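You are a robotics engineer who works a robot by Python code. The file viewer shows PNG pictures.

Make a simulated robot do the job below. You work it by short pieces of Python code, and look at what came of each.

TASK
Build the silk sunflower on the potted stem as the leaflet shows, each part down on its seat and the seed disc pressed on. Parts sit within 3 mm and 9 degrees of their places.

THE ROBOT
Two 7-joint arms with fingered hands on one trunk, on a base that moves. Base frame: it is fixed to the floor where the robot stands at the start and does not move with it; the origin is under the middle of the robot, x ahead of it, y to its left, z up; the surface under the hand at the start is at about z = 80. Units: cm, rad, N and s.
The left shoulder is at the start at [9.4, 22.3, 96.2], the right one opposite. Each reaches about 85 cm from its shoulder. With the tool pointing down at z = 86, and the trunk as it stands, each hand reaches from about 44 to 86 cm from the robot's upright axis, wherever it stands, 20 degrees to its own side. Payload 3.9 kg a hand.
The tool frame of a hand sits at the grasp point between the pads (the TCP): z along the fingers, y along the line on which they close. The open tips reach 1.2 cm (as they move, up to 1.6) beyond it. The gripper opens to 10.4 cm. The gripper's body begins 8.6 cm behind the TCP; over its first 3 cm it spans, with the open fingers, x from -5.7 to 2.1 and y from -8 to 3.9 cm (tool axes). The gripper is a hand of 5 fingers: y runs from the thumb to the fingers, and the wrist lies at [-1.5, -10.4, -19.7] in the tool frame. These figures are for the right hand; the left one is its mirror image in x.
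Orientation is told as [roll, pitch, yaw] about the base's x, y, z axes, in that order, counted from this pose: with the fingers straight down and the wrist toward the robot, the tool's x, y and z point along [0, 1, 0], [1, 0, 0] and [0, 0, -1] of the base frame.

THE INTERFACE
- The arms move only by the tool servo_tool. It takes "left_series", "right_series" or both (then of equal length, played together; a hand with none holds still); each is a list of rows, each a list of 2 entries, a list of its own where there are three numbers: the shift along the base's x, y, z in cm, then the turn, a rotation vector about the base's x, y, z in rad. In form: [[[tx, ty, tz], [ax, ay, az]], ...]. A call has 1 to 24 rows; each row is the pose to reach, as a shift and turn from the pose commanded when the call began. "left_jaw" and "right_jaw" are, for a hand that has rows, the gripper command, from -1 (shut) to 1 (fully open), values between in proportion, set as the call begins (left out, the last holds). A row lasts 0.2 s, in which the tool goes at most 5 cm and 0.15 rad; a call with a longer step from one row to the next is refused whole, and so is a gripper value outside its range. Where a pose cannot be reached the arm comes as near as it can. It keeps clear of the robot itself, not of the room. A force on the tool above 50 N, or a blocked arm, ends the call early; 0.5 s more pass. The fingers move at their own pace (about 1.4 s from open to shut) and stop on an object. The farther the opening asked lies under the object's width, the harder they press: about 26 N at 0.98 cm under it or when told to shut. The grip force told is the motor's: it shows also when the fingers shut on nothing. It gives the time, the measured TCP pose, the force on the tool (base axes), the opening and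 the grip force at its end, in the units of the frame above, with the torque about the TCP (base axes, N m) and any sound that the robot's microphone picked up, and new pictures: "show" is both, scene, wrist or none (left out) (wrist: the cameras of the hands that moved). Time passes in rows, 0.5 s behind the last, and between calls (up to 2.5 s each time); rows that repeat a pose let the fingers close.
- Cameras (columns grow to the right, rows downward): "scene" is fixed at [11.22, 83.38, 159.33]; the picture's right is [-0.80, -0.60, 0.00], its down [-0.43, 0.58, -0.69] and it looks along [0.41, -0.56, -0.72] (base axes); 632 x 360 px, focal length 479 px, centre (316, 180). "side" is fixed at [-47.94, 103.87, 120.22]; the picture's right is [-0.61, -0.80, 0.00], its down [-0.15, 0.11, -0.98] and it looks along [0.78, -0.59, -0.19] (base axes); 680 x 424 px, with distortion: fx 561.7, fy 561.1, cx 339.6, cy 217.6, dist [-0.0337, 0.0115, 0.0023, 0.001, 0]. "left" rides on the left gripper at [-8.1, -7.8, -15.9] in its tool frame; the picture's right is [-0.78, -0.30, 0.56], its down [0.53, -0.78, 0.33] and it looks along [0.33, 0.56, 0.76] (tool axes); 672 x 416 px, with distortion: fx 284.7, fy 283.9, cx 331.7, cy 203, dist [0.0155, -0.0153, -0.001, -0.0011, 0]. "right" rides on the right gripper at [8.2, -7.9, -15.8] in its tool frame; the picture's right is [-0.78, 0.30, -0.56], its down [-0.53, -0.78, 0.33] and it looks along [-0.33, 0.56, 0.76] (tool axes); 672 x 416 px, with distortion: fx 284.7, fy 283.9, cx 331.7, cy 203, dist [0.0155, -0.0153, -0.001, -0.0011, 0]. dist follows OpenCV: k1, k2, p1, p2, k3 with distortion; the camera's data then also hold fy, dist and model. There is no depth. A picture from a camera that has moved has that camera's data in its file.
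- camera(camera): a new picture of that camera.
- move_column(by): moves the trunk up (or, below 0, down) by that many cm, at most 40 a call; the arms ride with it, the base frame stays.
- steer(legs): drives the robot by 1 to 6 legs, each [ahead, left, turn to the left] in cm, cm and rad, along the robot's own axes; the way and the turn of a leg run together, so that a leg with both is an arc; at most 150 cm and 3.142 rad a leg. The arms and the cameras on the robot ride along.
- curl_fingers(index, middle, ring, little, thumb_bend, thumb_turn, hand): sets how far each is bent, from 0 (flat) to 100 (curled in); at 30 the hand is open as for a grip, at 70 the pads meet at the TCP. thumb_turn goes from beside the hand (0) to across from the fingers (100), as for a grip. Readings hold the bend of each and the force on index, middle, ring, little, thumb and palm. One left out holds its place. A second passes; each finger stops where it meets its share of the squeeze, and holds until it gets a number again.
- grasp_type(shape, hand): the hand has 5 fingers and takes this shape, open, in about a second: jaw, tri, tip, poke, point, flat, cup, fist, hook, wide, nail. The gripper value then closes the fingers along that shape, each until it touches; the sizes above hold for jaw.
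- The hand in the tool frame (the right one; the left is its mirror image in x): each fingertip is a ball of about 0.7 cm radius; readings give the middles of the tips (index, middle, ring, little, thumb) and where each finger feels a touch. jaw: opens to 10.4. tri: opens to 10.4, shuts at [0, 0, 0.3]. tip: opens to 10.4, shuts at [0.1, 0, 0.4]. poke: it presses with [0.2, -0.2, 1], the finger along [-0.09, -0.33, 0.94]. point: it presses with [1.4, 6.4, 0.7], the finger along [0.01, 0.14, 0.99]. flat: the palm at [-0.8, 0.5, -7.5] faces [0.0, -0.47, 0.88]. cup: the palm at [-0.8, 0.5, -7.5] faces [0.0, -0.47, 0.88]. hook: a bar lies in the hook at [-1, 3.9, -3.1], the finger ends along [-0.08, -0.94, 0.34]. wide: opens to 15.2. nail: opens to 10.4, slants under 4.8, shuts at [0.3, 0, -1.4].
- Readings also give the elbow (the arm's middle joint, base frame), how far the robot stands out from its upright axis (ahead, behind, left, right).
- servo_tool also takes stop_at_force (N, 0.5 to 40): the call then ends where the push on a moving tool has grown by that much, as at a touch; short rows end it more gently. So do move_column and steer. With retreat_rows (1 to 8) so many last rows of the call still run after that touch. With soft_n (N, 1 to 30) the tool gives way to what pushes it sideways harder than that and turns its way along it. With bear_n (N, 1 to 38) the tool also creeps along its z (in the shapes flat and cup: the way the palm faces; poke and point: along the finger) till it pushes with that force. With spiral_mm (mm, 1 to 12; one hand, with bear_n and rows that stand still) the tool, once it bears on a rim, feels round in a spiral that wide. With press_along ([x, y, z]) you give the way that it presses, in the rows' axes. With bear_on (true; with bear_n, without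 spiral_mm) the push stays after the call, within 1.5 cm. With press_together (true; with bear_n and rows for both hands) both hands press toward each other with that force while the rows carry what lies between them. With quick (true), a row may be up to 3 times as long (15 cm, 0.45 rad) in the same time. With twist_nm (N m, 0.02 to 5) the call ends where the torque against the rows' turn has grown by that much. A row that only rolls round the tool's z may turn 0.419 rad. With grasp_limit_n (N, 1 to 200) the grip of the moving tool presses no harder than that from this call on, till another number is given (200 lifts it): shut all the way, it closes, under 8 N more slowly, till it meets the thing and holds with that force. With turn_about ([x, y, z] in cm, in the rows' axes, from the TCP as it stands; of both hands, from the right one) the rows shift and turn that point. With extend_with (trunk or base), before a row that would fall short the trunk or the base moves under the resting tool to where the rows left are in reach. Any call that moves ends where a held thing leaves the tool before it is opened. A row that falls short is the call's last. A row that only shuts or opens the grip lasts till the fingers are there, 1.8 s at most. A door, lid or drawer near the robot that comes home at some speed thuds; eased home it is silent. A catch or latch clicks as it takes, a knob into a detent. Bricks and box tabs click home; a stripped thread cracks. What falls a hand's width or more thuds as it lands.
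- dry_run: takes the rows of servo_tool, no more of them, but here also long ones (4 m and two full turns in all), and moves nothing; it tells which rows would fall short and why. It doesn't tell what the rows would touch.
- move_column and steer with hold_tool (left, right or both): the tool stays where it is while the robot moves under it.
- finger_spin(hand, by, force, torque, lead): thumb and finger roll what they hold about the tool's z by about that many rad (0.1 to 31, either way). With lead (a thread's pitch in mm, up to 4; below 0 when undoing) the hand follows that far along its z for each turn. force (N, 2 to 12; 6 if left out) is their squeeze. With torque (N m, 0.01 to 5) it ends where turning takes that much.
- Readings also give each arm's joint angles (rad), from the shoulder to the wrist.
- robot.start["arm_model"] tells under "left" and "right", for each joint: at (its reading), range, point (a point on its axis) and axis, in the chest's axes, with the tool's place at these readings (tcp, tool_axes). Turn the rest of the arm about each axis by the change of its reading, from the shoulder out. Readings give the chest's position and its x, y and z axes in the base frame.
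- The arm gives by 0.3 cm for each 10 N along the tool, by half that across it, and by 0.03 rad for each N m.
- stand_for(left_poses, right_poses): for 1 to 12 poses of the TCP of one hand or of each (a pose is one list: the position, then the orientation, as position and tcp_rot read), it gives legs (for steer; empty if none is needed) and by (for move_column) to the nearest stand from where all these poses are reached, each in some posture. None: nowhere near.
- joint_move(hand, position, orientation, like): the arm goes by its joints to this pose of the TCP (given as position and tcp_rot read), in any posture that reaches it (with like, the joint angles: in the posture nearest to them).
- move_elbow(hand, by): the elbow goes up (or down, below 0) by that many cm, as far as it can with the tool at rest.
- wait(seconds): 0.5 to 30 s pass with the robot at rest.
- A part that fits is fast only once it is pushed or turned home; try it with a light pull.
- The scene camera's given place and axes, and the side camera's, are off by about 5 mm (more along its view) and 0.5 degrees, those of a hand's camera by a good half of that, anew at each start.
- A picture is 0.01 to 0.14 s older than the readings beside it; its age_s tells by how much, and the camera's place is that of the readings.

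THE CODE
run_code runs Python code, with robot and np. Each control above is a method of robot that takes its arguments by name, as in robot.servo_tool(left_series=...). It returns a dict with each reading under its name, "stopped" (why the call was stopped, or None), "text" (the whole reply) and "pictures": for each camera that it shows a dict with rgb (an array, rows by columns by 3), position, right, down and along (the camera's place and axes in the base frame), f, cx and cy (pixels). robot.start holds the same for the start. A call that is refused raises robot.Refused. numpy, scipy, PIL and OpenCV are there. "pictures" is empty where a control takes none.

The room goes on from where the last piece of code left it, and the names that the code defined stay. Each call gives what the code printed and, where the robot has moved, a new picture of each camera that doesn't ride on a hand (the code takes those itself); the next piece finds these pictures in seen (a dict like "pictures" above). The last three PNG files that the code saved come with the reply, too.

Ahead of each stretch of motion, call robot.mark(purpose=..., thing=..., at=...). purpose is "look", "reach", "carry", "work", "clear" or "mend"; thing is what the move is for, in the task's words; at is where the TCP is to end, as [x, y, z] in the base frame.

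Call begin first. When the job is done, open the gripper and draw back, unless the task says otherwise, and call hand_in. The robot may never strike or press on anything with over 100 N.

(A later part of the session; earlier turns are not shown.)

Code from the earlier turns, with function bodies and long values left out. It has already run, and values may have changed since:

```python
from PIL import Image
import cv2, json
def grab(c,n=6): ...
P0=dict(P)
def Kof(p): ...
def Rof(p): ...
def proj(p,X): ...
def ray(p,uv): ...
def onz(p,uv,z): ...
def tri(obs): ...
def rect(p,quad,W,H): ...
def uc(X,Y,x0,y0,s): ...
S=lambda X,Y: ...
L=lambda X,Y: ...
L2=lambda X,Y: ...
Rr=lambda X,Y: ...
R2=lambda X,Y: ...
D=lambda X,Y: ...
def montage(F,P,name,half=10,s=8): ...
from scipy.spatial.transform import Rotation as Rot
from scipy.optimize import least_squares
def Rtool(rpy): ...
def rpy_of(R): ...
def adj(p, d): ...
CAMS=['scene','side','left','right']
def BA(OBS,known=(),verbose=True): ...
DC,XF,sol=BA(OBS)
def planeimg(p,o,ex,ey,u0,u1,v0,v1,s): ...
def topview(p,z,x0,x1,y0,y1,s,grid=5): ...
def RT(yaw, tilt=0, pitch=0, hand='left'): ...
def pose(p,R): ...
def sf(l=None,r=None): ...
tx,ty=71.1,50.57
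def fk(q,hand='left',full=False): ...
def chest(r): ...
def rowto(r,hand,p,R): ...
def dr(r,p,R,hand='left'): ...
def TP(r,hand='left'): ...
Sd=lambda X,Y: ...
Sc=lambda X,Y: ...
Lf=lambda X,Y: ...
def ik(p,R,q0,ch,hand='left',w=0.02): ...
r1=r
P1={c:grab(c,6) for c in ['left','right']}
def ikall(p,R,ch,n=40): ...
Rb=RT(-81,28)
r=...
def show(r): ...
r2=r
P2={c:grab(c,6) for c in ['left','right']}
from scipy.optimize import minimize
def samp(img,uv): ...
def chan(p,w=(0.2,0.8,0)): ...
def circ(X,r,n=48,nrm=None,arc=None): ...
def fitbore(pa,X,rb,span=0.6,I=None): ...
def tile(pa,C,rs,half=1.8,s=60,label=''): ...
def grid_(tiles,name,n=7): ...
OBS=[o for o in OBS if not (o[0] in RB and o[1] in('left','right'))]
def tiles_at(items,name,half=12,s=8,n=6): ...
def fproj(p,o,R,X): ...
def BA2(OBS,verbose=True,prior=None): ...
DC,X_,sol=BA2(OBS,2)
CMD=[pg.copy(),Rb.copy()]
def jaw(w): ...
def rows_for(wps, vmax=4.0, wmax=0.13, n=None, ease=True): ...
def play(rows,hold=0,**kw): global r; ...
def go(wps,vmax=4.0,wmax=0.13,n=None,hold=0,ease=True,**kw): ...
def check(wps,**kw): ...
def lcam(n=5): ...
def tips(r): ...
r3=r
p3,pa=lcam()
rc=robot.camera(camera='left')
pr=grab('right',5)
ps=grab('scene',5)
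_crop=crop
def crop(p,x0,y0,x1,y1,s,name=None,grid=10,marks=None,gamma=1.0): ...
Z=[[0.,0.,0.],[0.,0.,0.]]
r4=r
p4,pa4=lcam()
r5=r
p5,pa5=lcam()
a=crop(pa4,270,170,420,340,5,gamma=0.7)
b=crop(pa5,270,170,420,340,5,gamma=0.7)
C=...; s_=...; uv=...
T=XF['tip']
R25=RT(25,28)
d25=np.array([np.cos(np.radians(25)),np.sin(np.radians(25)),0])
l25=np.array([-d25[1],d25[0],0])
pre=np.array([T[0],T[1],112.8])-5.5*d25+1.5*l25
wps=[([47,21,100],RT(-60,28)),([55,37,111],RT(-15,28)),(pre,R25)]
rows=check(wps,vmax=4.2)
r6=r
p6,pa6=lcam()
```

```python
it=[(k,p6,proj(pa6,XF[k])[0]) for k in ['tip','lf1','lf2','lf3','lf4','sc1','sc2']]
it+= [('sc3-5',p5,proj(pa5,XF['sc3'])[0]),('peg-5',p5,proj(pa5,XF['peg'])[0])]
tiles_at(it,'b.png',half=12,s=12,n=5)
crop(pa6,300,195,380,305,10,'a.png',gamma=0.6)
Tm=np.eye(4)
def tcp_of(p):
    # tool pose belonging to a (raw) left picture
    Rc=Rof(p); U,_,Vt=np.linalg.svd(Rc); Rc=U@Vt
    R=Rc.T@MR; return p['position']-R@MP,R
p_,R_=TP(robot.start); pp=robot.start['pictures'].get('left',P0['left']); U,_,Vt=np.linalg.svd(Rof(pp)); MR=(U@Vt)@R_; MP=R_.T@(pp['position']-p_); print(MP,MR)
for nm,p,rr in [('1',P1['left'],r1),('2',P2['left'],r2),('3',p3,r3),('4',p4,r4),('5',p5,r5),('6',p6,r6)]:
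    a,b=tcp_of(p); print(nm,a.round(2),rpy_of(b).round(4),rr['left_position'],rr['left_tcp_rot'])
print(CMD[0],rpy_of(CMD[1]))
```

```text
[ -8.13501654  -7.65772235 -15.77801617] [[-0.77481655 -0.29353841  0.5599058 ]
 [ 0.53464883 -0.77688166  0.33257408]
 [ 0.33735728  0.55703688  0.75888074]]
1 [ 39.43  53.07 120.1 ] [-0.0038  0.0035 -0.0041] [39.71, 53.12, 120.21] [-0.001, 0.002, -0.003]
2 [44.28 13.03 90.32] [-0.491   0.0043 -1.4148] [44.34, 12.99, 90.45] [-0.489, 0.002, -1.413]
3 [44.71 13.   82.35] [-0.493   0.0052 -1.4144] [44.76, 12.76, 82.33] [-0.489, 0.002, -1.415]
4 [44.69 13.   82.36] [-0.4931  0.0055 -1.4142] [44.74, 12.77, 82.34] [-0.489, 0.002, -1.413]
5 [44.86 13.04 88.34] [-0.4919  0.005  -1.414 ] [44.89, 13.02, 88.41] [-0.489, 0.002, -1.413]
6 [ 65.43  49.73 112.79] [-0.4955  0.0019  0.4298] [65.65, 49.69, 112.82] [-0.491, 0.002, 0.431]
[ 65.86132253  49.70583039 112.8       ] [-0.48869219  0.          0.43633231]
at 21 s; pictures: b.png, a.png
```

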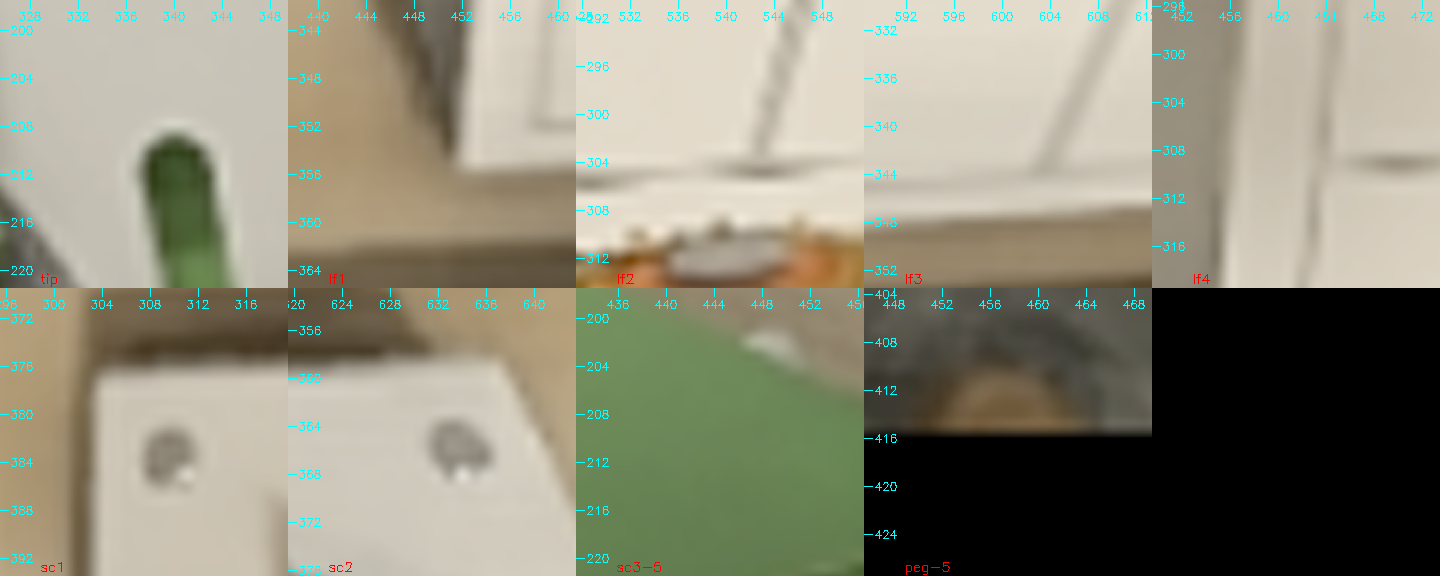

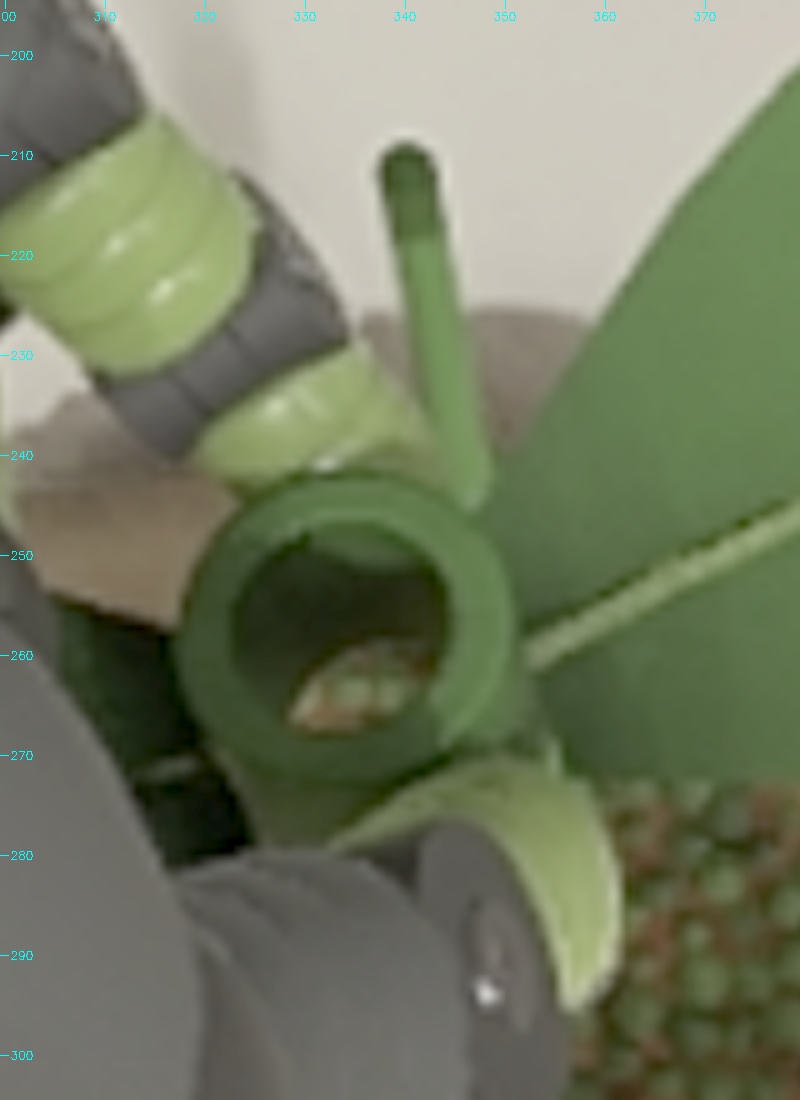

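```python
MP=np.array([-8.12,-7.8,-15.88])
Ms=[]
for p,rr in [(P0['left'],robot.start),(P1['left'],r1),(P2['left'],r2),(p3,r3),(p4,r4),(p5,r5),(p6,r6)]:
    U,_,Vt=np.linalg.svd(Rof(p)); Ms.append((U@Vt)@TP(rr)[1])
U,_,Vt=np.linalg.svd(np.mean(Ms,0)); MR=U@Vt; print(MR.round(4))
for k,uv in {'tip':(340.2,211.5),'lf1':(451.6,355.7),'lf2':(542.7,304.6),'lf3':(603.4,344.3),'lf4':(463.6,309.3),'sc1':(309.7,383.7),'sc2':(633.9,366.2)}.items(): OBS.append((k,'left',p6,np.array(uv),0.5 if k.startswith(('sc','lf1')) else 0.3))
import inspect
def BA2(OBS,verbose=True,sp=0.08,sr=0.0015):
    names=sorted(set(o[0] for o in OBS)); pics=[]; 
    for o in OBS:
        if not any(o[2] is q[1] for q in pics): pics.append((o[1],o[2]))
    G=[]
    for c,p in pics:
        os_=[o for o in OBS if o[2] is p]; U,_,Vt=np.linalg.svd(Rof(p))
        G.append((CAMS.index(c),p,U@Vt,np.array([names.index(o[0]) for o in os_]),np.array([o[3] for o in os_]),np.array([o[4] for o in os_])[:,None]))
    X0=[XF[n] if n in XF else tri([(o[2],o[3]) for o in OBS if o[0]==n])[0] for n in names]; nX=3*len(names)
    x0=np.concatenate([np.zeros(24),np.ravel(X0),np.zeros(6*len(G))])
    sg=np.array([[.5,.5,.8,.009,.009,.009]]*2+[[.3,.3,.4,.005,.005,.005]]*2).ravel()
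    def f(x):
        d=x[:24].reshape(4,6); X=x[24:24+nX].reshape(-1,3); e=x[24+nX:].reshape(-1,6); r=[x[:24]/sg]
        for i,(ci,p,R,idx,uv,s) in enumerate(G):
            r.append(e[i]/(np.array([sp]*3+[sr]*3) if ci>=2 else 1e-4))
            dd=d[ci]+e[i]; o=p['position']+R.T@dd[:3]; R2_=cv2.Rodrigues(dd[3:])[0].T@R
            r.append(((fproj(p,o,R2_,X[idx])-uv)/s).ravel())
        return np.concatenate(r)
    s=least_squares(f,x0,loss='soft_l1',f_scale=2.0,x_scale='jac')
    sd=np.sqrt(np.diag(np.linalg.inv(s.jac.T@s.jac)))
    d=dict(zip(CAMS,s.x[:24].reshape(4,6))); X=dict(zip(names,s.x[24:24+nX].reshape(-1,3))); e=s.x[24+nX:].reshape(-1,6)
    for (c,p),ee in zip(pics,e): p['e']=ee
    if verbose:
        for i,c in enumerate(CAMS): print(c,d[c].round(4),sd[6*i:6*i+6].round(3))
        for i,n in enumerate(names):
            if not n.startswith(('lf','sc')) or verbose>1: print(n,X[n].round(2),sd[24+3*i:27+3*i].round(2))
        print('rms',np.sqrt(np.mean(s.fun**2)))
    return d,X,s
np.set_printoptions(suppress=True,linewidth=160)
DC,X_,sol=BA2(OBS,1); XF.update(X_)
for p in [P0['left'],P1['left'],P2['left'],p3,p5,p6]: print(p['e'].round(4))
def full(p,c='left'): return adj(p,DC[c]+p.get('e',0))
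pa6=full(p6)
# held hub: fit in the plane 0.65 above the fingertip centres
pt,Rt=tcp_of(p6); mid=pt+Rt@np.mean([r6['left_fingertips'][0],r6['left_fingertips'][4]],0)
print('tips mid',mid.round(2))
def fitring(pa,X,rs,sg,span=0.5,arcs=None):
    I=chan(pa); dl=0.06
    def sc(d):
        C=X+[d[0],d[1],0]; t=0
        for i,(r_,s_) in enumerate(zip(rs,sg)):
            arc=None if arcs is None else arcs[i]
            a=samp(I,proj(pa,circ(C,r_*d[2]+dl,arc=arc)))-samp(I,proj(pa,circ(C,r_*d[2]-dl,arc=arc)))
            t-=np.mean(np.tanh((a*s_ if s_ else np.abs(a))/0.3))
        return t
    g=np.arange(-span,span+1e-6,0.1); best=min(((sc((a,b,1)),a,b) for a in g for b in g)); x0=np.array([best[1],best[2],1])
    s=minimize(sc,x0,method='Nelder-Mead',options=dict(xatol=0.002,fatol=1e-5,initial_simplex=x0+np.vstack([np.zeros(3),np.eye(3)*0.05])))
    C=X+[s.x[0],s.x[1],0]; return C,s.x[2],-s.fun
for nm,pa_,X in [('2',full(P2['left']),XF['bleaf']),('3',full(p3),XF['bleaf']),('6',pa6,mid+[0,0,0.65])]:
    print(nm,fitring(pa_,X,[0.66],[1]),fitring(pa_,X,[1.08],[0]))
C,sc_,_=fitring(pa6,mid+[0,0,0.65],[0.66,1.08],[1,0])
crop(pa6,300,195,380,305,10,'a.png',gamma=0.6,marks=np.vstack([proj(pa6,circ(C,0.66*sc_,24)),proj(pa6,circ(C,1.08*sc_,24)),proj(pa6,circ(C-[0,0,2],0.66*sc_,24)),proj(pa6,[XF['tip']-[0,0,h] for h in range(0,7)])]))
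```

```text
[[-0.7765 -0.2946  0.5571]
 [ 0.5336 -0.7776  0.3325]
 [ 0.3352  0.5555  0.761 ]]
scene [-0.3008 -0.2166 -0.4794 -0.0031 -0.0028 -0.0056] [0.275 0.276 0.219 0.003 0.003 0.003]
side [0.2508 0.3095 0.4984 0.0009 0.0018 0.0045] [0.292 0.344 0.33  0.003 0.002 0.003]
left [ 0.0447 -0.0598  0.5909  0.0006 -0.0004  0.0046] [0.122 0.124 0.159 0.002 0.002 0.002]
right [ 0.495   0.0477 -0.1023  0.0013  0.0008 -0.0023] [0.201 0.181 0.166 0.003 0.004 0.003]
amber [54.94 27.66 81.9 ] [0.1  0.08 0.25]
bleaf [44.59 12.84 82.84] [0.09 0.09 0.26]
calyx [36.03 34.75 82.94] [0.07 0.08 0.23]
peg [38.97 22.58 81.68] [0.09 0.08 0.25]
red [33.57 47.01 81.93] [0.08 0.09 0.23]
sleaf [39.02 20.39 82.8 ] [0.08 0.08 0.24]
tip [ 71.48  50.54 108.91] [0.14 0.11 0.22]
yellow [50.43 46.18 81.93] [0.09 0.09 0.24]
rms 0.5302803626619771
[ 0.024   0.092   0.0004 -0.0007  0.0012 -0.0002]
[ 0.0028 -0.0475  0.0389  0.0004 -0.0012  0.001 ]
[ 0.0318  0.0302 -0.1099 -0.0005  0.0006  0.0002]
[-0.0573 -0.0472  0.0587  0.0004 -0.0004  0.0001]
[ 0.0203 -0.0173  0.0024  0.0001  0.0001 -0.0001]
[-0.0209 -0.0057  0.0139  0.0004 -0.0004 -0.0005]
tips mid [ 65.69  49.55 112.44]
2 (array([44.58312414, 12.84894193, 82.84409625]), np.float64(1.0232340355680112), np.float64(0.9964350246753289)) (array([44.58190943, 12.85258227, 82.84409625]), np.float64(0.9901669604614856), np.float64(0.8990916508745751))
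3 (array([44.60727054, 12.92179922, 82.84409625]), np.float64(1.0551433417090736), np.float64(0.9939177508878094)) (array([44.61489032, 12.92633151, 82.84409625]), np.float64(0.9878148224447716), np.float64(0.905286338688393))
6 (array([ 65.74682189,  49.84379252, 113.09091884]), np.float64(0.8459993384832474), np.float64(0.6178586617661932)) (array([ 65.60962644,  49.86496652, 113.09091884]), np.float64(0.9987141586976043), np.float64(0.7466185787313986))
at 21 s; pictures: a.png
```

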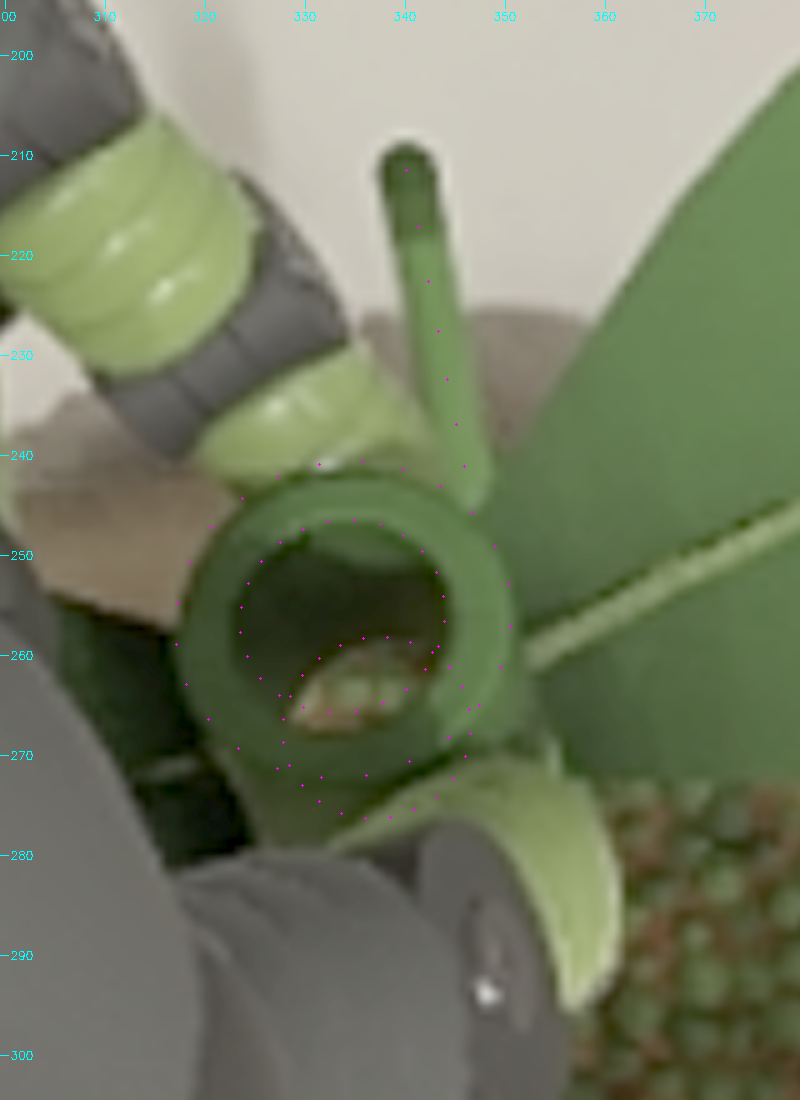

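```python
T=XF['tip']
H=onz(pa6,(333.8,257.3),mid[2]+0.8); print(H.round(2))
dxy=np.array([T[0]-H[0],T[1]-H[1],0])
robot.mark(purpose='carry',thing='large leaf pair',at=[float(T[0]),float(T[1]),94.3])
go([(CMD[0]+dxy*0.8+[0,0,-0.5],R25),(CMD[0]+dxy+[0,0,-1.4],R25)],vmax=2.5)
r7=r; p7,pa7=lcam(); s7=grab('side',5)
crop(pa7,300,215,380,305,10,'a.png',gamma=0.6)
crop(s7,180,125,240,185,14,'b.png',gamma=0.6)
print(tcp_of(p7)[0],CMD[0])
it=[(k,p7,proj(pa7,XF[k])[0]) for k in ['lf1','lf2','lf3','lf4']]
tiles_at(it,'c.png',half=12,s=12,n=4); print([np.round(i[2],1) for i in it])
```

```text
[ 65.47  49.84 113.24]
stop: None | t 22.5 pos [71.67, 50.35, 111.44] rot [-0.491, 0.002, 0.43] F [0.1, -0.3, -0.8] T [0.01, -0.03, -0.05]
  w 1.71 grip 4.5 ff [3.9, 0.0, 0.0, 0.0, 3.9, 0.0] idx [-0.09, 1.57, 0.4] thumb [0.02, -1.67, 0.15] q [2.183, 0.833, -1.737, 1.087, 1.662, -1.107, 0.869] elbow [29.4, 61.12, 118.31]
  > left_touch: [[0.12, 1.0, 0.4], -, -, -, [0.22, -1.1, 0.15]]
  > left joints allow a turn about the tool's z of: [1.222, -1.047]
[ 71.81738604  50.41137903 111.23523057] [ 71.8753975   50.40578834 111.4       ]
[array([463.5, 406.3]), array([568.7, 355.6]), array([632.1, 393.3]), array([478.9, 360.7])]
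at 23 s; pictures: scene, side, a.png, b.png, c.png
```

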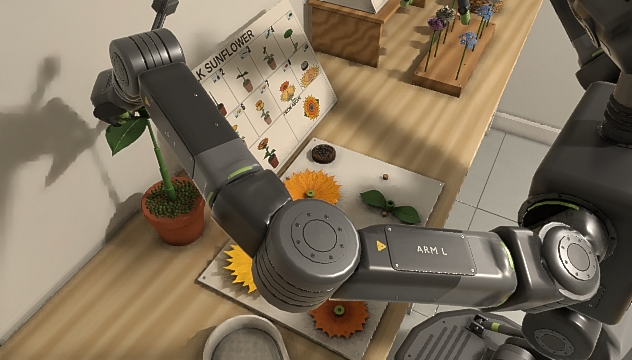

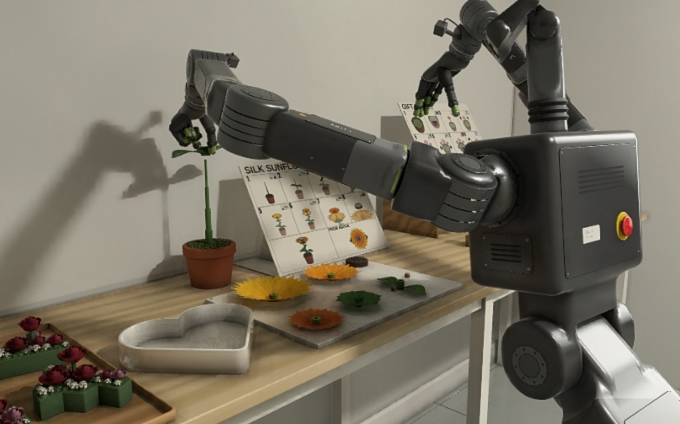

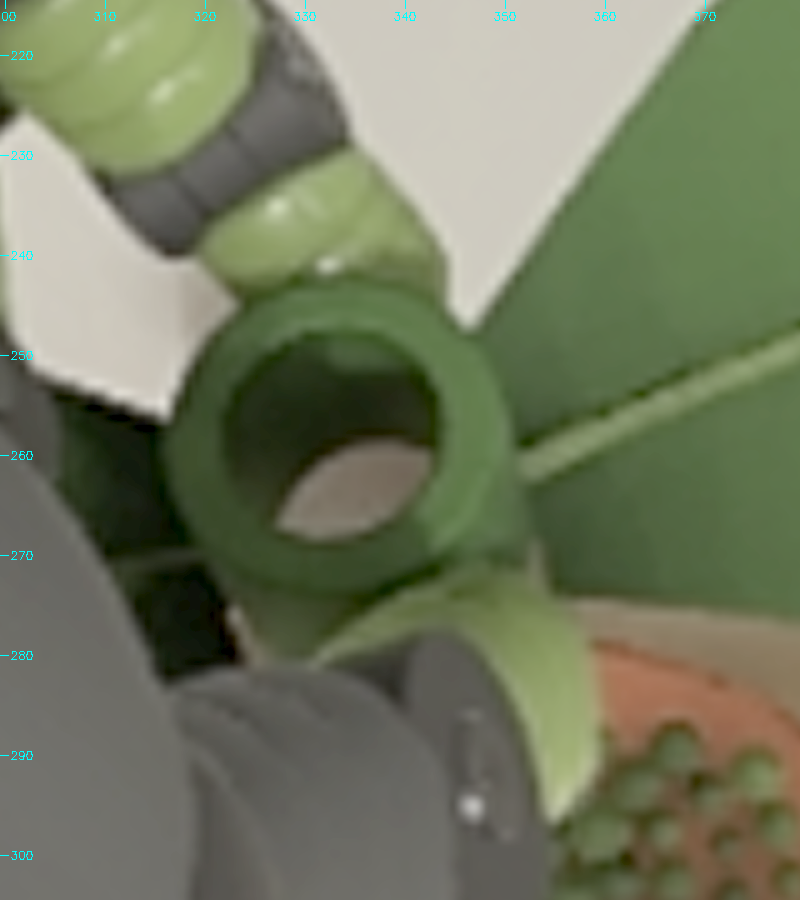

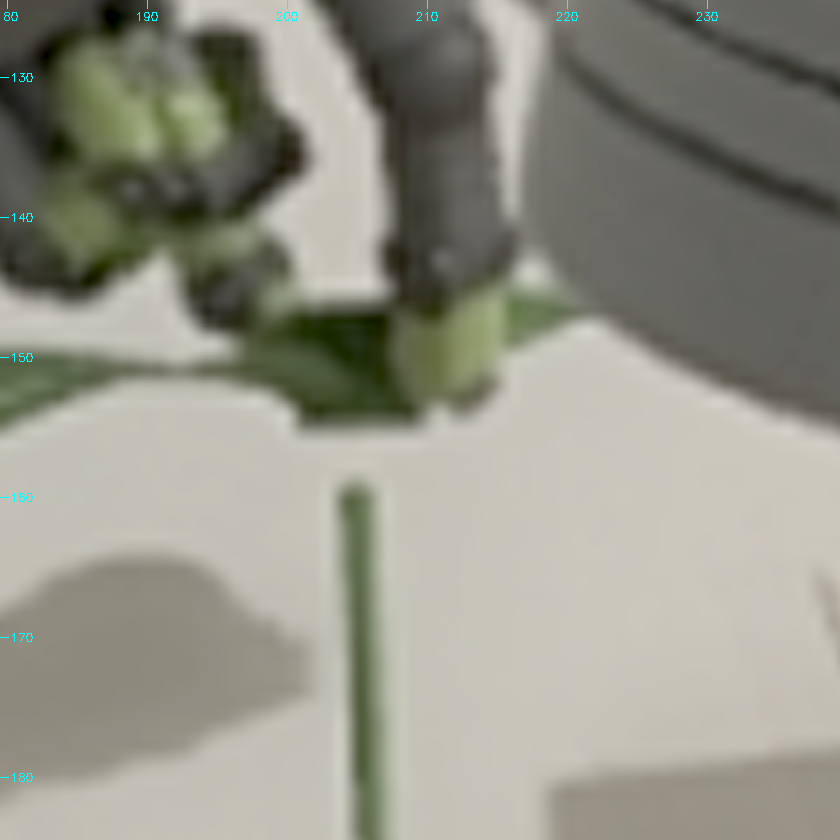

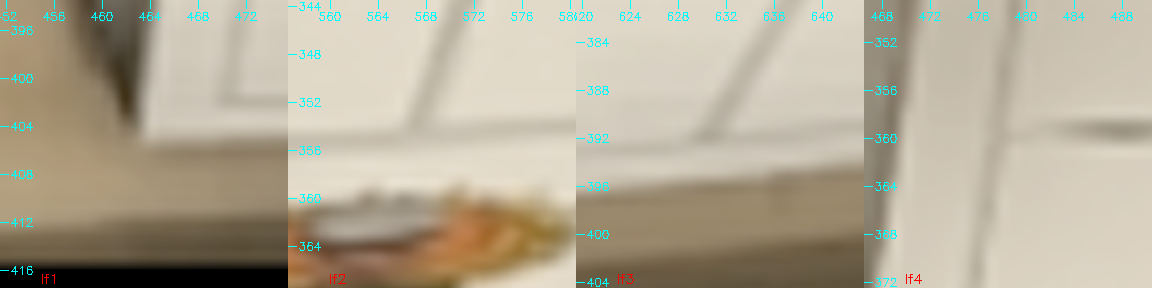

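```python
for k,uv in {'lf1':(463.3,405.3),'lf2':(566.6,354.6),'lf3':(630.0,392.2),'lf4':(477.8,359.6)}.items(): OBS.append((k,'left',p7,np.array(uv),0.5 if k.startswith(('sc','lf1')) else 0.3))
go([(CMD[0]+[0,0,-3.3],R25)],n=6,stop_at_force=2.5)
r8=r; p8,pa8=lcam(); s8=grab('side',5)
crop(pa8,300,215,380,305,10,'a.png',gamma=0.6)
crop(s8,180,135,240,195,14,'b.png',gamma=0.6)
print(tcp_of(p8)[0],CMD[0])
it=[(k,p8,proj(pa8,XF[k])[0]) for k in ['lf2','lf3','lf4']]
tiles_at(it,'c.png',half=12,s=12,n=4); print([np.round(i[2],1) for i in it])
```

```text
stop: None | t 24.5 pos [71.88, 50.43, 107.97] rot [-0.49, 0.004, 0.438] F [0.0, -0.5, -0.4] T [-0.04, 0.02, -0.05]
  w 1.67 grip 4.7 ff [3.9, 0.0, 0.0, 0.0, 3.6, 0.0] idx [-0.08, 1.43, 0.35] thumb [-0.13, -1.6, 0.34] q [2.129, 0.867, -1.742, 1.154, 1.621, -1.047, 0.916] elbow [29.11, 61.83, 117.12]
  > left_touch: [[0.12, 0.98, 0.34], -, -, -, [0.08, -0.93, 0.18]]
  > left joints allow a turn about the tool's z of: [1.222, -1.047]
[ 71.81522917  50.27073915 107.71749152] [ 71.8753975   50.40578834 108.1       ]
[array([585.4, 353.9]), array([650.8, 395.1]), array([486.7, 358.8])]
at 24 s; pictures: scene, side, a.png, b.png, c.png
```

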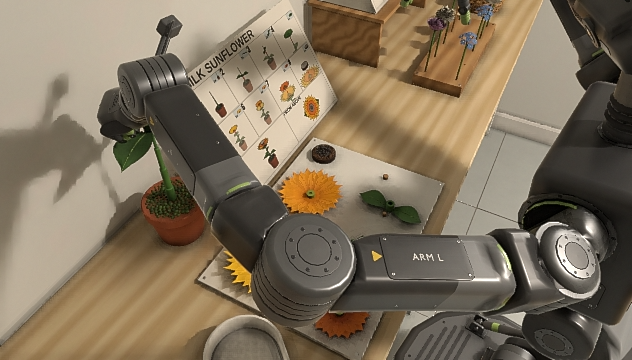

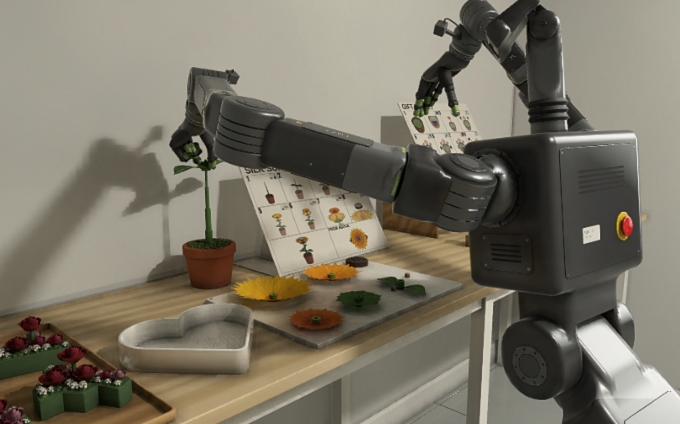

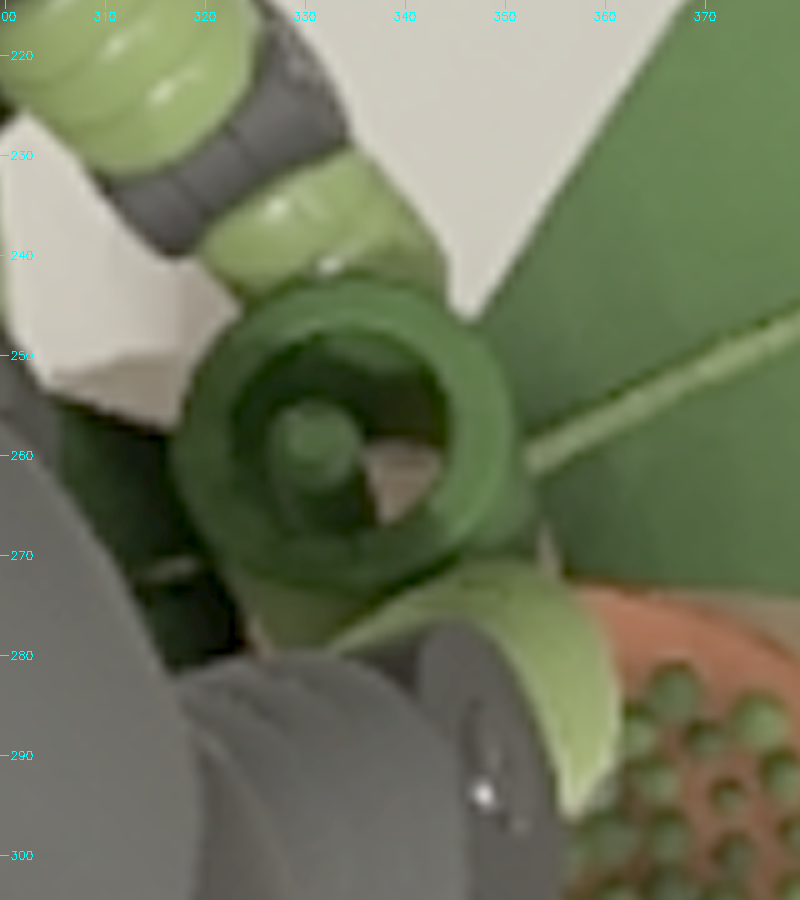

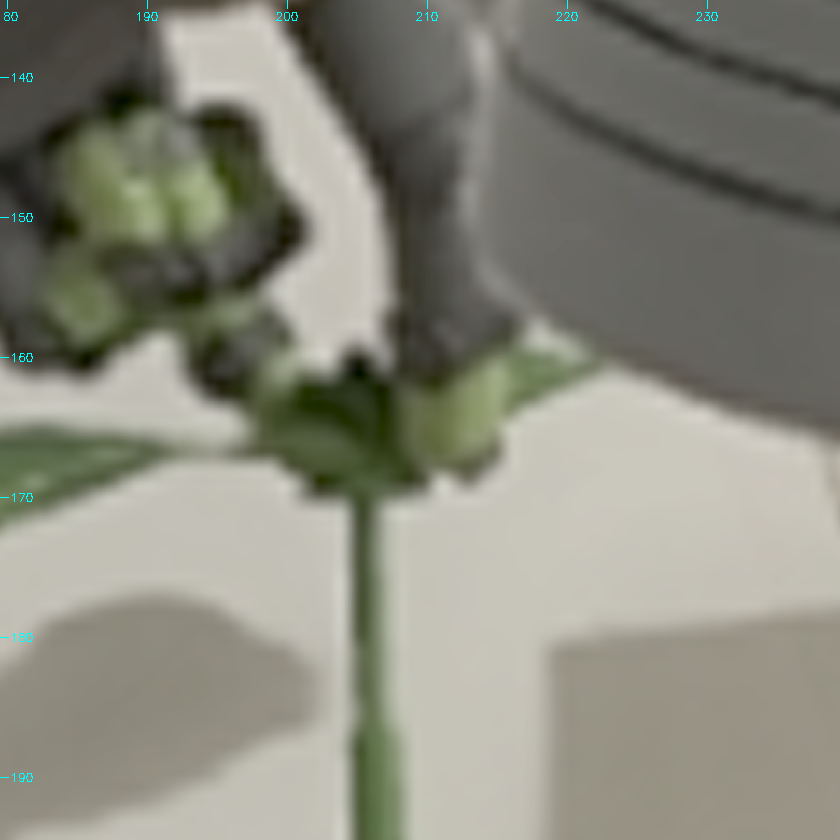

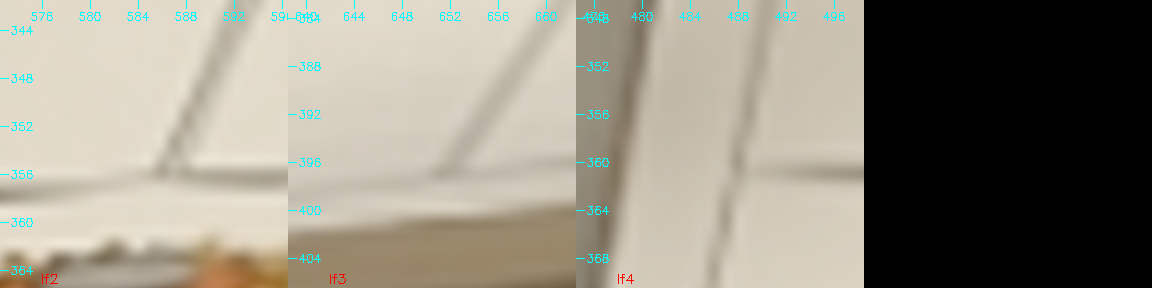

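```python
for k,uv in {'lf2':(586.4,356.3),'lf3':(651.5,397.2),'lf4':(488.0,360.9)}.items(): OBS.append((k,'left',p8,np.array(uv),0.3))
DC,X_,sol=BA2(OBS,0); XF.update(X_)
print('pred tip',proj(full(p8),XF['tip']),p7['e'].round(3),p8['e'].round(3))
OBS.append(('tip','left',p8,np.array((331.0,258.8)),0.3))
DC,X_,sol=BA2(OBS,1); XF.update(X_)
print('pred tip',proj(full(p8),XF['tip']),p6['e'].round(3),p7['e'].round(3),p8['e'].round(3))
T=XF['tip']; pa8=full(p8)
H=onz(pa8,(333.8,257.8),T[2]-0.45); print('hub',H.round(2),'stem',T.round(2),(T-H).round(2))
print(fitring(pa8,H,[0.68,1.07],[1,0],0.2))
print('hub in p7',onz(full(p7),(332.8,258.2),T[2]+2.95).round(2))
crop(pa8,0,0,672,416,2.2,'a.png',grid=40)
```

```text
pred tip [[329.54924176 258.70827257]] [ 0.033  0.044 -0.1   -0.001  0.001  0.   ] [-0.069 -0.104  0.045  0.001 -0.001 -0.001]
scene [-0.4211 -0.2687 -0.4467 -0.0035 -0.0013 -0.0068] [0.268 0.275 0.198 0.003 0.003 0.003]
side [0.2057 0.2323 0.541  0.0002 0.0023 0.0026] [0.283 0.337 0.296 0.003 0.002 0.003]
left [ 0.0155 -0.1506  0.6101 -0.0008  0.0013  0.0048] [0.113 0.117 0.157 0.002 0.002 0.002]
right [ 0.5079  0.0574 -0.0603  0.0004  0.0008 -0.0024] [0.194 0.179 0.163 0.003 0.004 0.003]
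amber [54.92 27.6  81.88] [0.08 0.07 0.24]
bleaf [44.57 12.79 82.87] [0.09 0.08 0.25]
calyx [36.02 34.69 82.94] [0.07 0.07 0.22]
peg [38.96 22.53 81.69] [0.08 0.07 0.24]
red [33.56 46.96 81.92] [0.07 0.08 0.22]
sleaf [39.   20.34 82.82] [0.08 0.07 0.23]
tip [ 71.54  50.49 108.83] [0.11 0.09 0.21]
yellow [50.42 46.12 81.9 ] [0.08 0.08 0.23]
rms 0.5500727074598916
pred tip [[330.8949414  258.80282568]] [ 0.029  0.038  0.064  0.    -0.001 -0.   ] [ 0.033  0.042 -0.097 -0.001  0.001  0.   ] [-0.117 -0.117  0.014  0.001 -0.    -0.001]
hub [ 71.8   50.4  108.38] stem [ 71.54  50.49 108.83] [-0.26  0.09  0.45]
(array([ 71.79736151,  50.39538148, 108.38047399]), np.float64(1.051670829619832), np.float64(1.4434714550765957))
hub in p7 [ 71.6   50.41 111.78]
at 24 s; pictures: a.png
```

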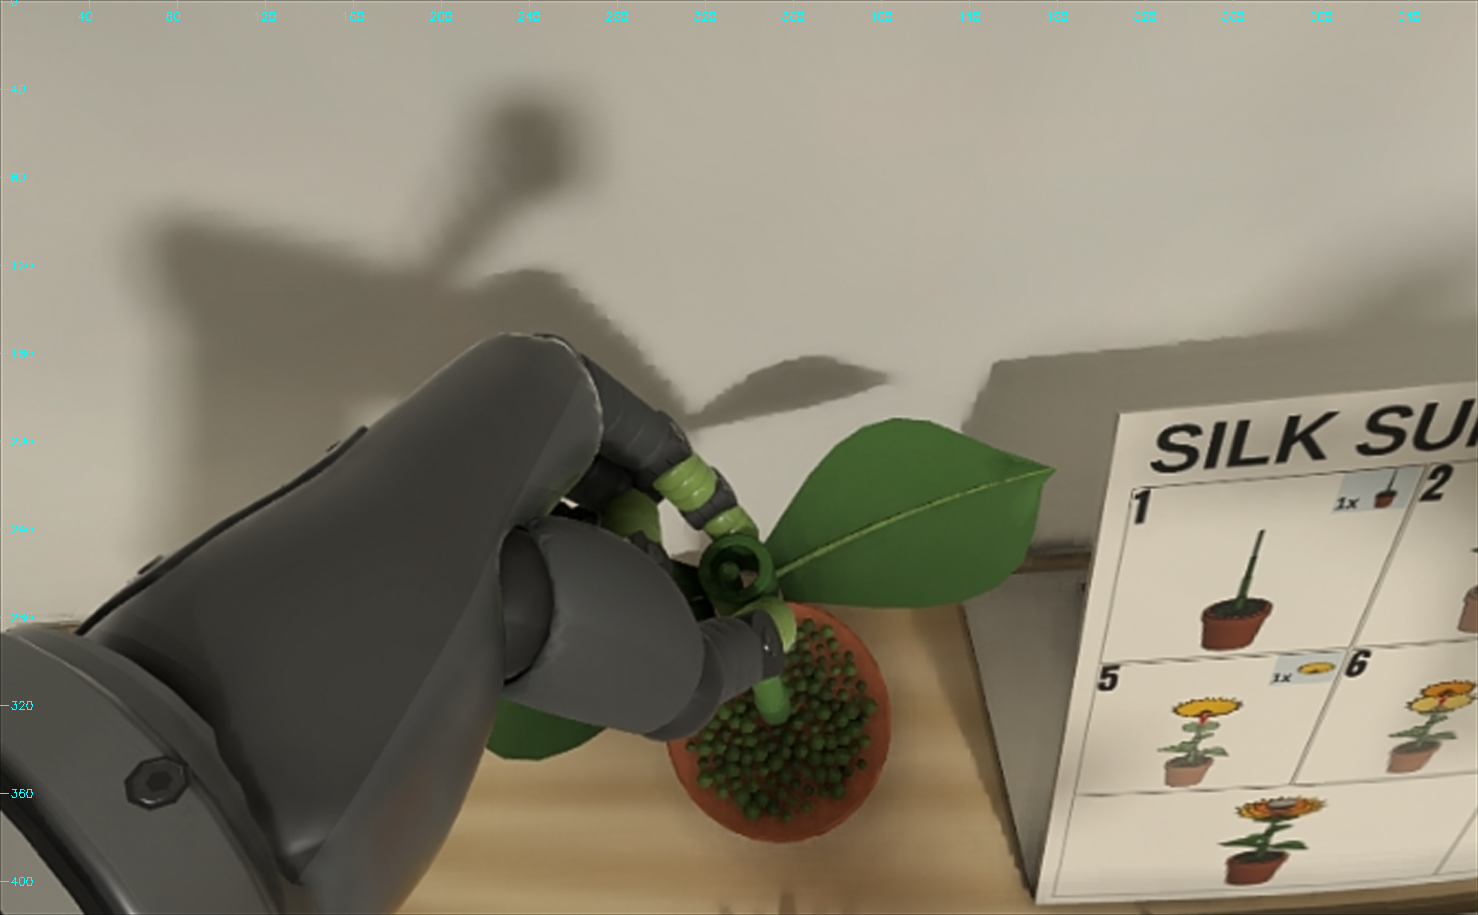

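```python
lt=onz(pa8,(480,213.2),H[2]-1.65); ang=np.degrees(np.arctan2(*(H-lt)[1::-1])); print('leaf axis',ang,np.linalg.norm((H-lt)[:2]))
pt,Rt=tcp_of(p8); 
hcam=Rof(pa8)@(H-pa8['position']); 
def cam2tool(xc):
    # point in the (calibrated) left camera's frame -> tool frame
    d=DC['left']; return MP+MR.T@(d[:3]+Rot.from_rotvec(d[3:]).as_matrix()@xc)
h=cam2tool(hcam); print('hub in tool',h.round(2))
yaw_end=25+(99.1-ang); print(yaw_end)
def about(h,dp,R): return (CMD[0]+CMD[1]@h+np.array(dp)-R@h,R)
d=np.array([T[0]-H[0],T[1]-H[1],0])
wps=[about(h,d+[0,0,-1.5],RT(24,28)),about(h,d+[0,0,-5],RT((25+yaw_end)/2,28)),about(h,d+[0,0,-8.1],RT(yaw_end,28))]
rows=check(wps,n=12)
play(rows,stop_at_force=2.5)
r9=r; p9,pa9=lcam(); s9=grab('side',5)
crop(pa9,290,175,390,305,8,'a.png',gamma=0.6)
crop(s9,170,150,250,240,11,'b.png',gamma=0.6)
print(tcp_of(p9)[0],CMD[0])
```

```text
leaf axis 116.42116706399138 10.826236192222495
hub in tool [-0.23 -0.12 -0.54]
7.678832936008618
12 rows: every row is in reach
stop: None | t 28.2 pos [71.67, 50.54, 100.0] rot [-0.487, -0.002, 0.135] F [-0.2, -0.4, 0.4] T [-0.01, 0.0, 0.05]
  w 1.72 grip 4.3 ff [3.8, 0.0, 0.1, 0.0, 3.8, 0.1] idx [-0.08, 1.43, 0.35] thumb [-0.1, -1.58, 0.26] q [1.923, 0.906, -1.655, 1.082, 1.859, -0.948, 0.422] elbow [29.57, 62.61, 112.36]
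  > left_touch: [[0.15, 1.07, 0.2], -, -, -, [0.08, -0.93, 0.22]]
  > left joints allow a turn about the tool's z of: [0.873, -1.396]
[71.6367954  50.34756806 99.92224426] [ 71.61553541  50.46211954 100.        ]
at 28 s; pictures: scene, side, a.png, b.png
```

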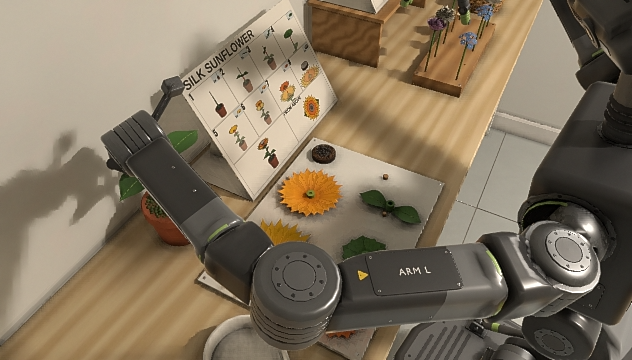

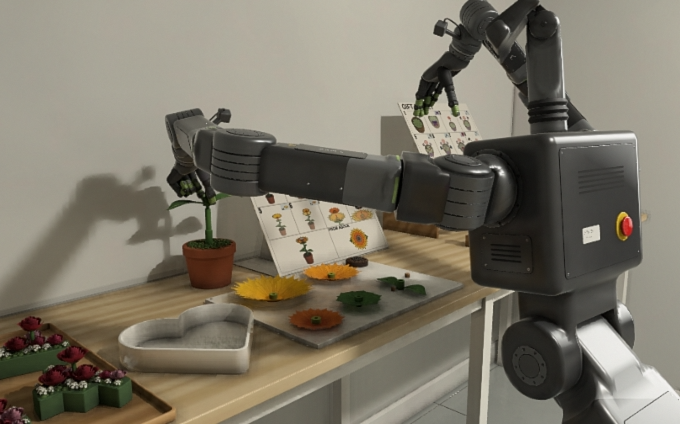

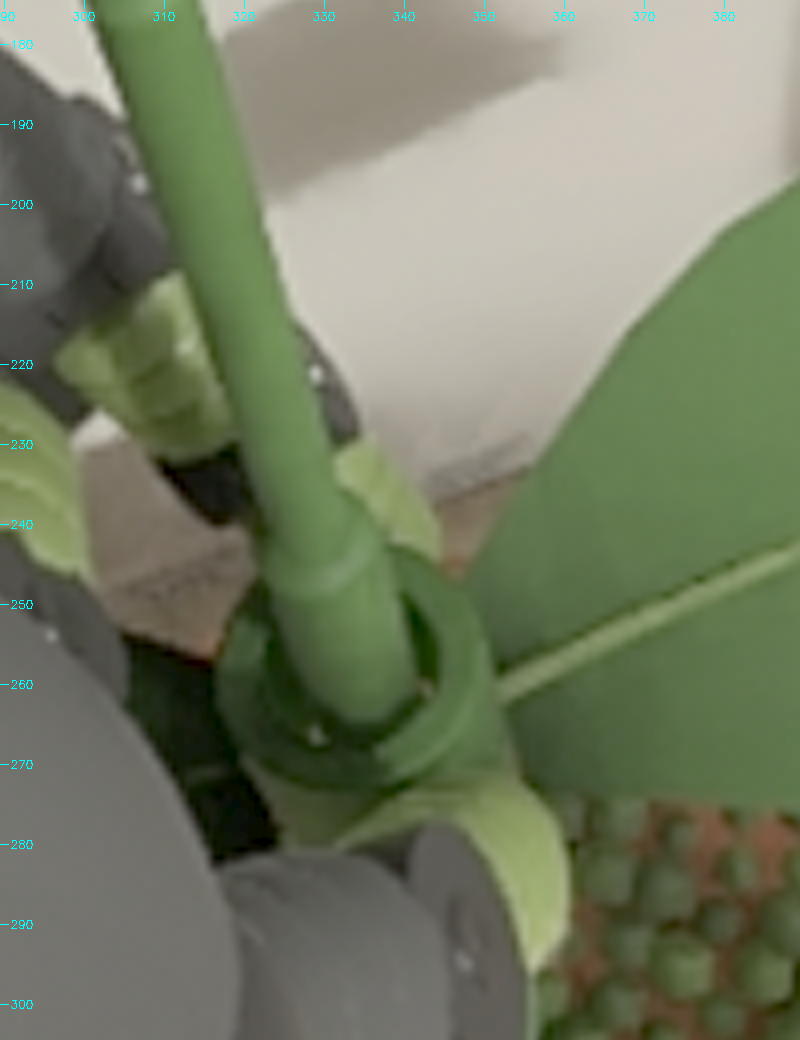

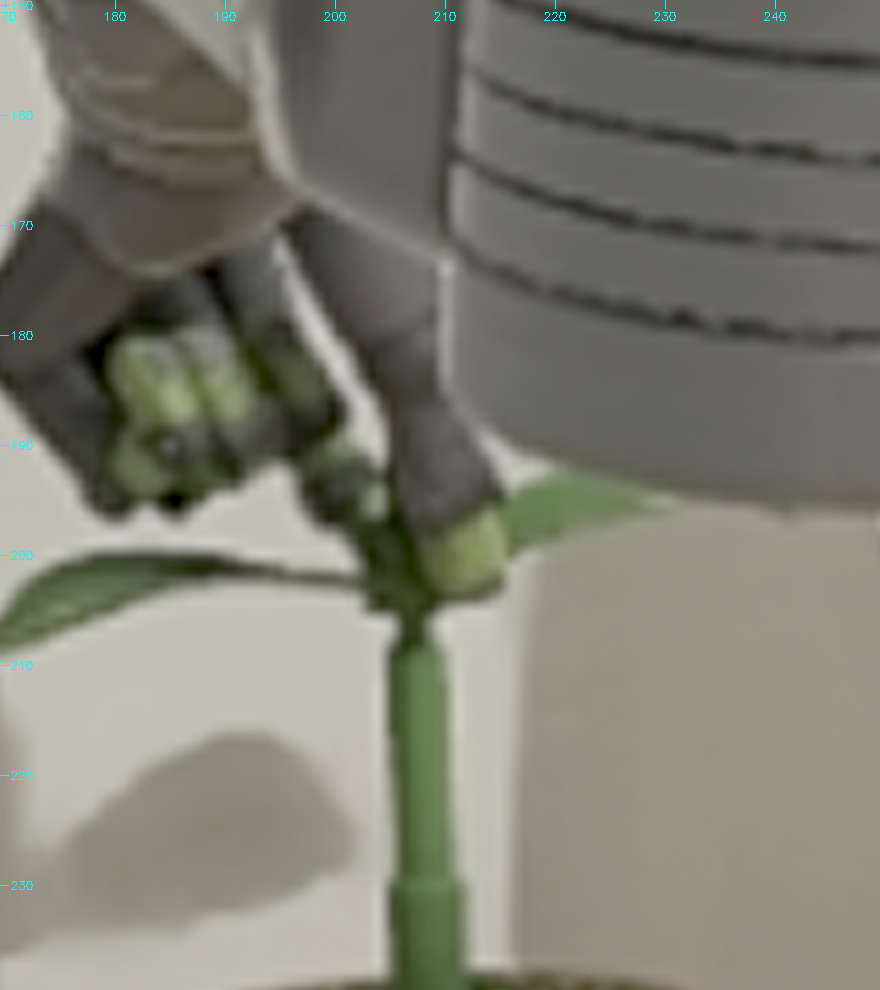

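```python
robot.mark(purpose='carry',thing='large leaf pair',at=[float(CMD[0][0]),float(CMD[0][1]),94.2])
go([(CMD[0]+[0,0,-5.2],CMD[1]),(CMD[0]+[0,0,-6.1],CMD[1])],n=13,stop_at_force=2.0)
r10=r; p10,pa10=lcam(); s10=grab('side',5)
a=crop(pa9,200,0,672,416,1.6,grid=40,gamma=0.8); b=crop(pa10,200,0,672,416,1.6,grid=40,gamma=0.8)
Image.fromarray(np.hstack([a,b])).save('a.png')
crop(s10,160,150,260,260,9,'b.png',gamma=0.6)
print(tcp_of(p10)[0],CMD[0])
```

```text
stop: stopped in row 13 (left hand): the force on the tool changed by as much as was asked; the commanded pose now lies on the row's line, as far along as the tool got | t 31.4 pos [71.53, 50.56, 94.51] rot [-0.488, 0.0, 0.135] F [1.6, -1.4, -1.5] T [0.02, 0.0, 0.01]
  w 1.6 grip 5.7 ff [6.2, 0.0, 0.0, 0.0, 4.0, 0.0] idx [-0.08, 1.43, 0.35] thumb [-0.18, -1.64, 0.33] q [1.822, 0.929, -1.672, 1.119, 1.859, -0.836, 0.407] elbow [29.47, 63.29, 110.43]
  > left_touch: [[0.11, 1.06, 0.22], -, -, -, [0.09, -1.01, 0.22]]
  > left joints allow a turn about the tool's z of: [0.873, -1.396]
  > stopped in row 13 (left hand): the force on the tool changed by as much as was asked; the commanded pose now lies on the row's line, as far along as the tool got
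[71.50628873 50.33211511 94.30426493] [71.53 50.56 94.51]
at 31 s; pictures: scene, side, a.png, b.png
```

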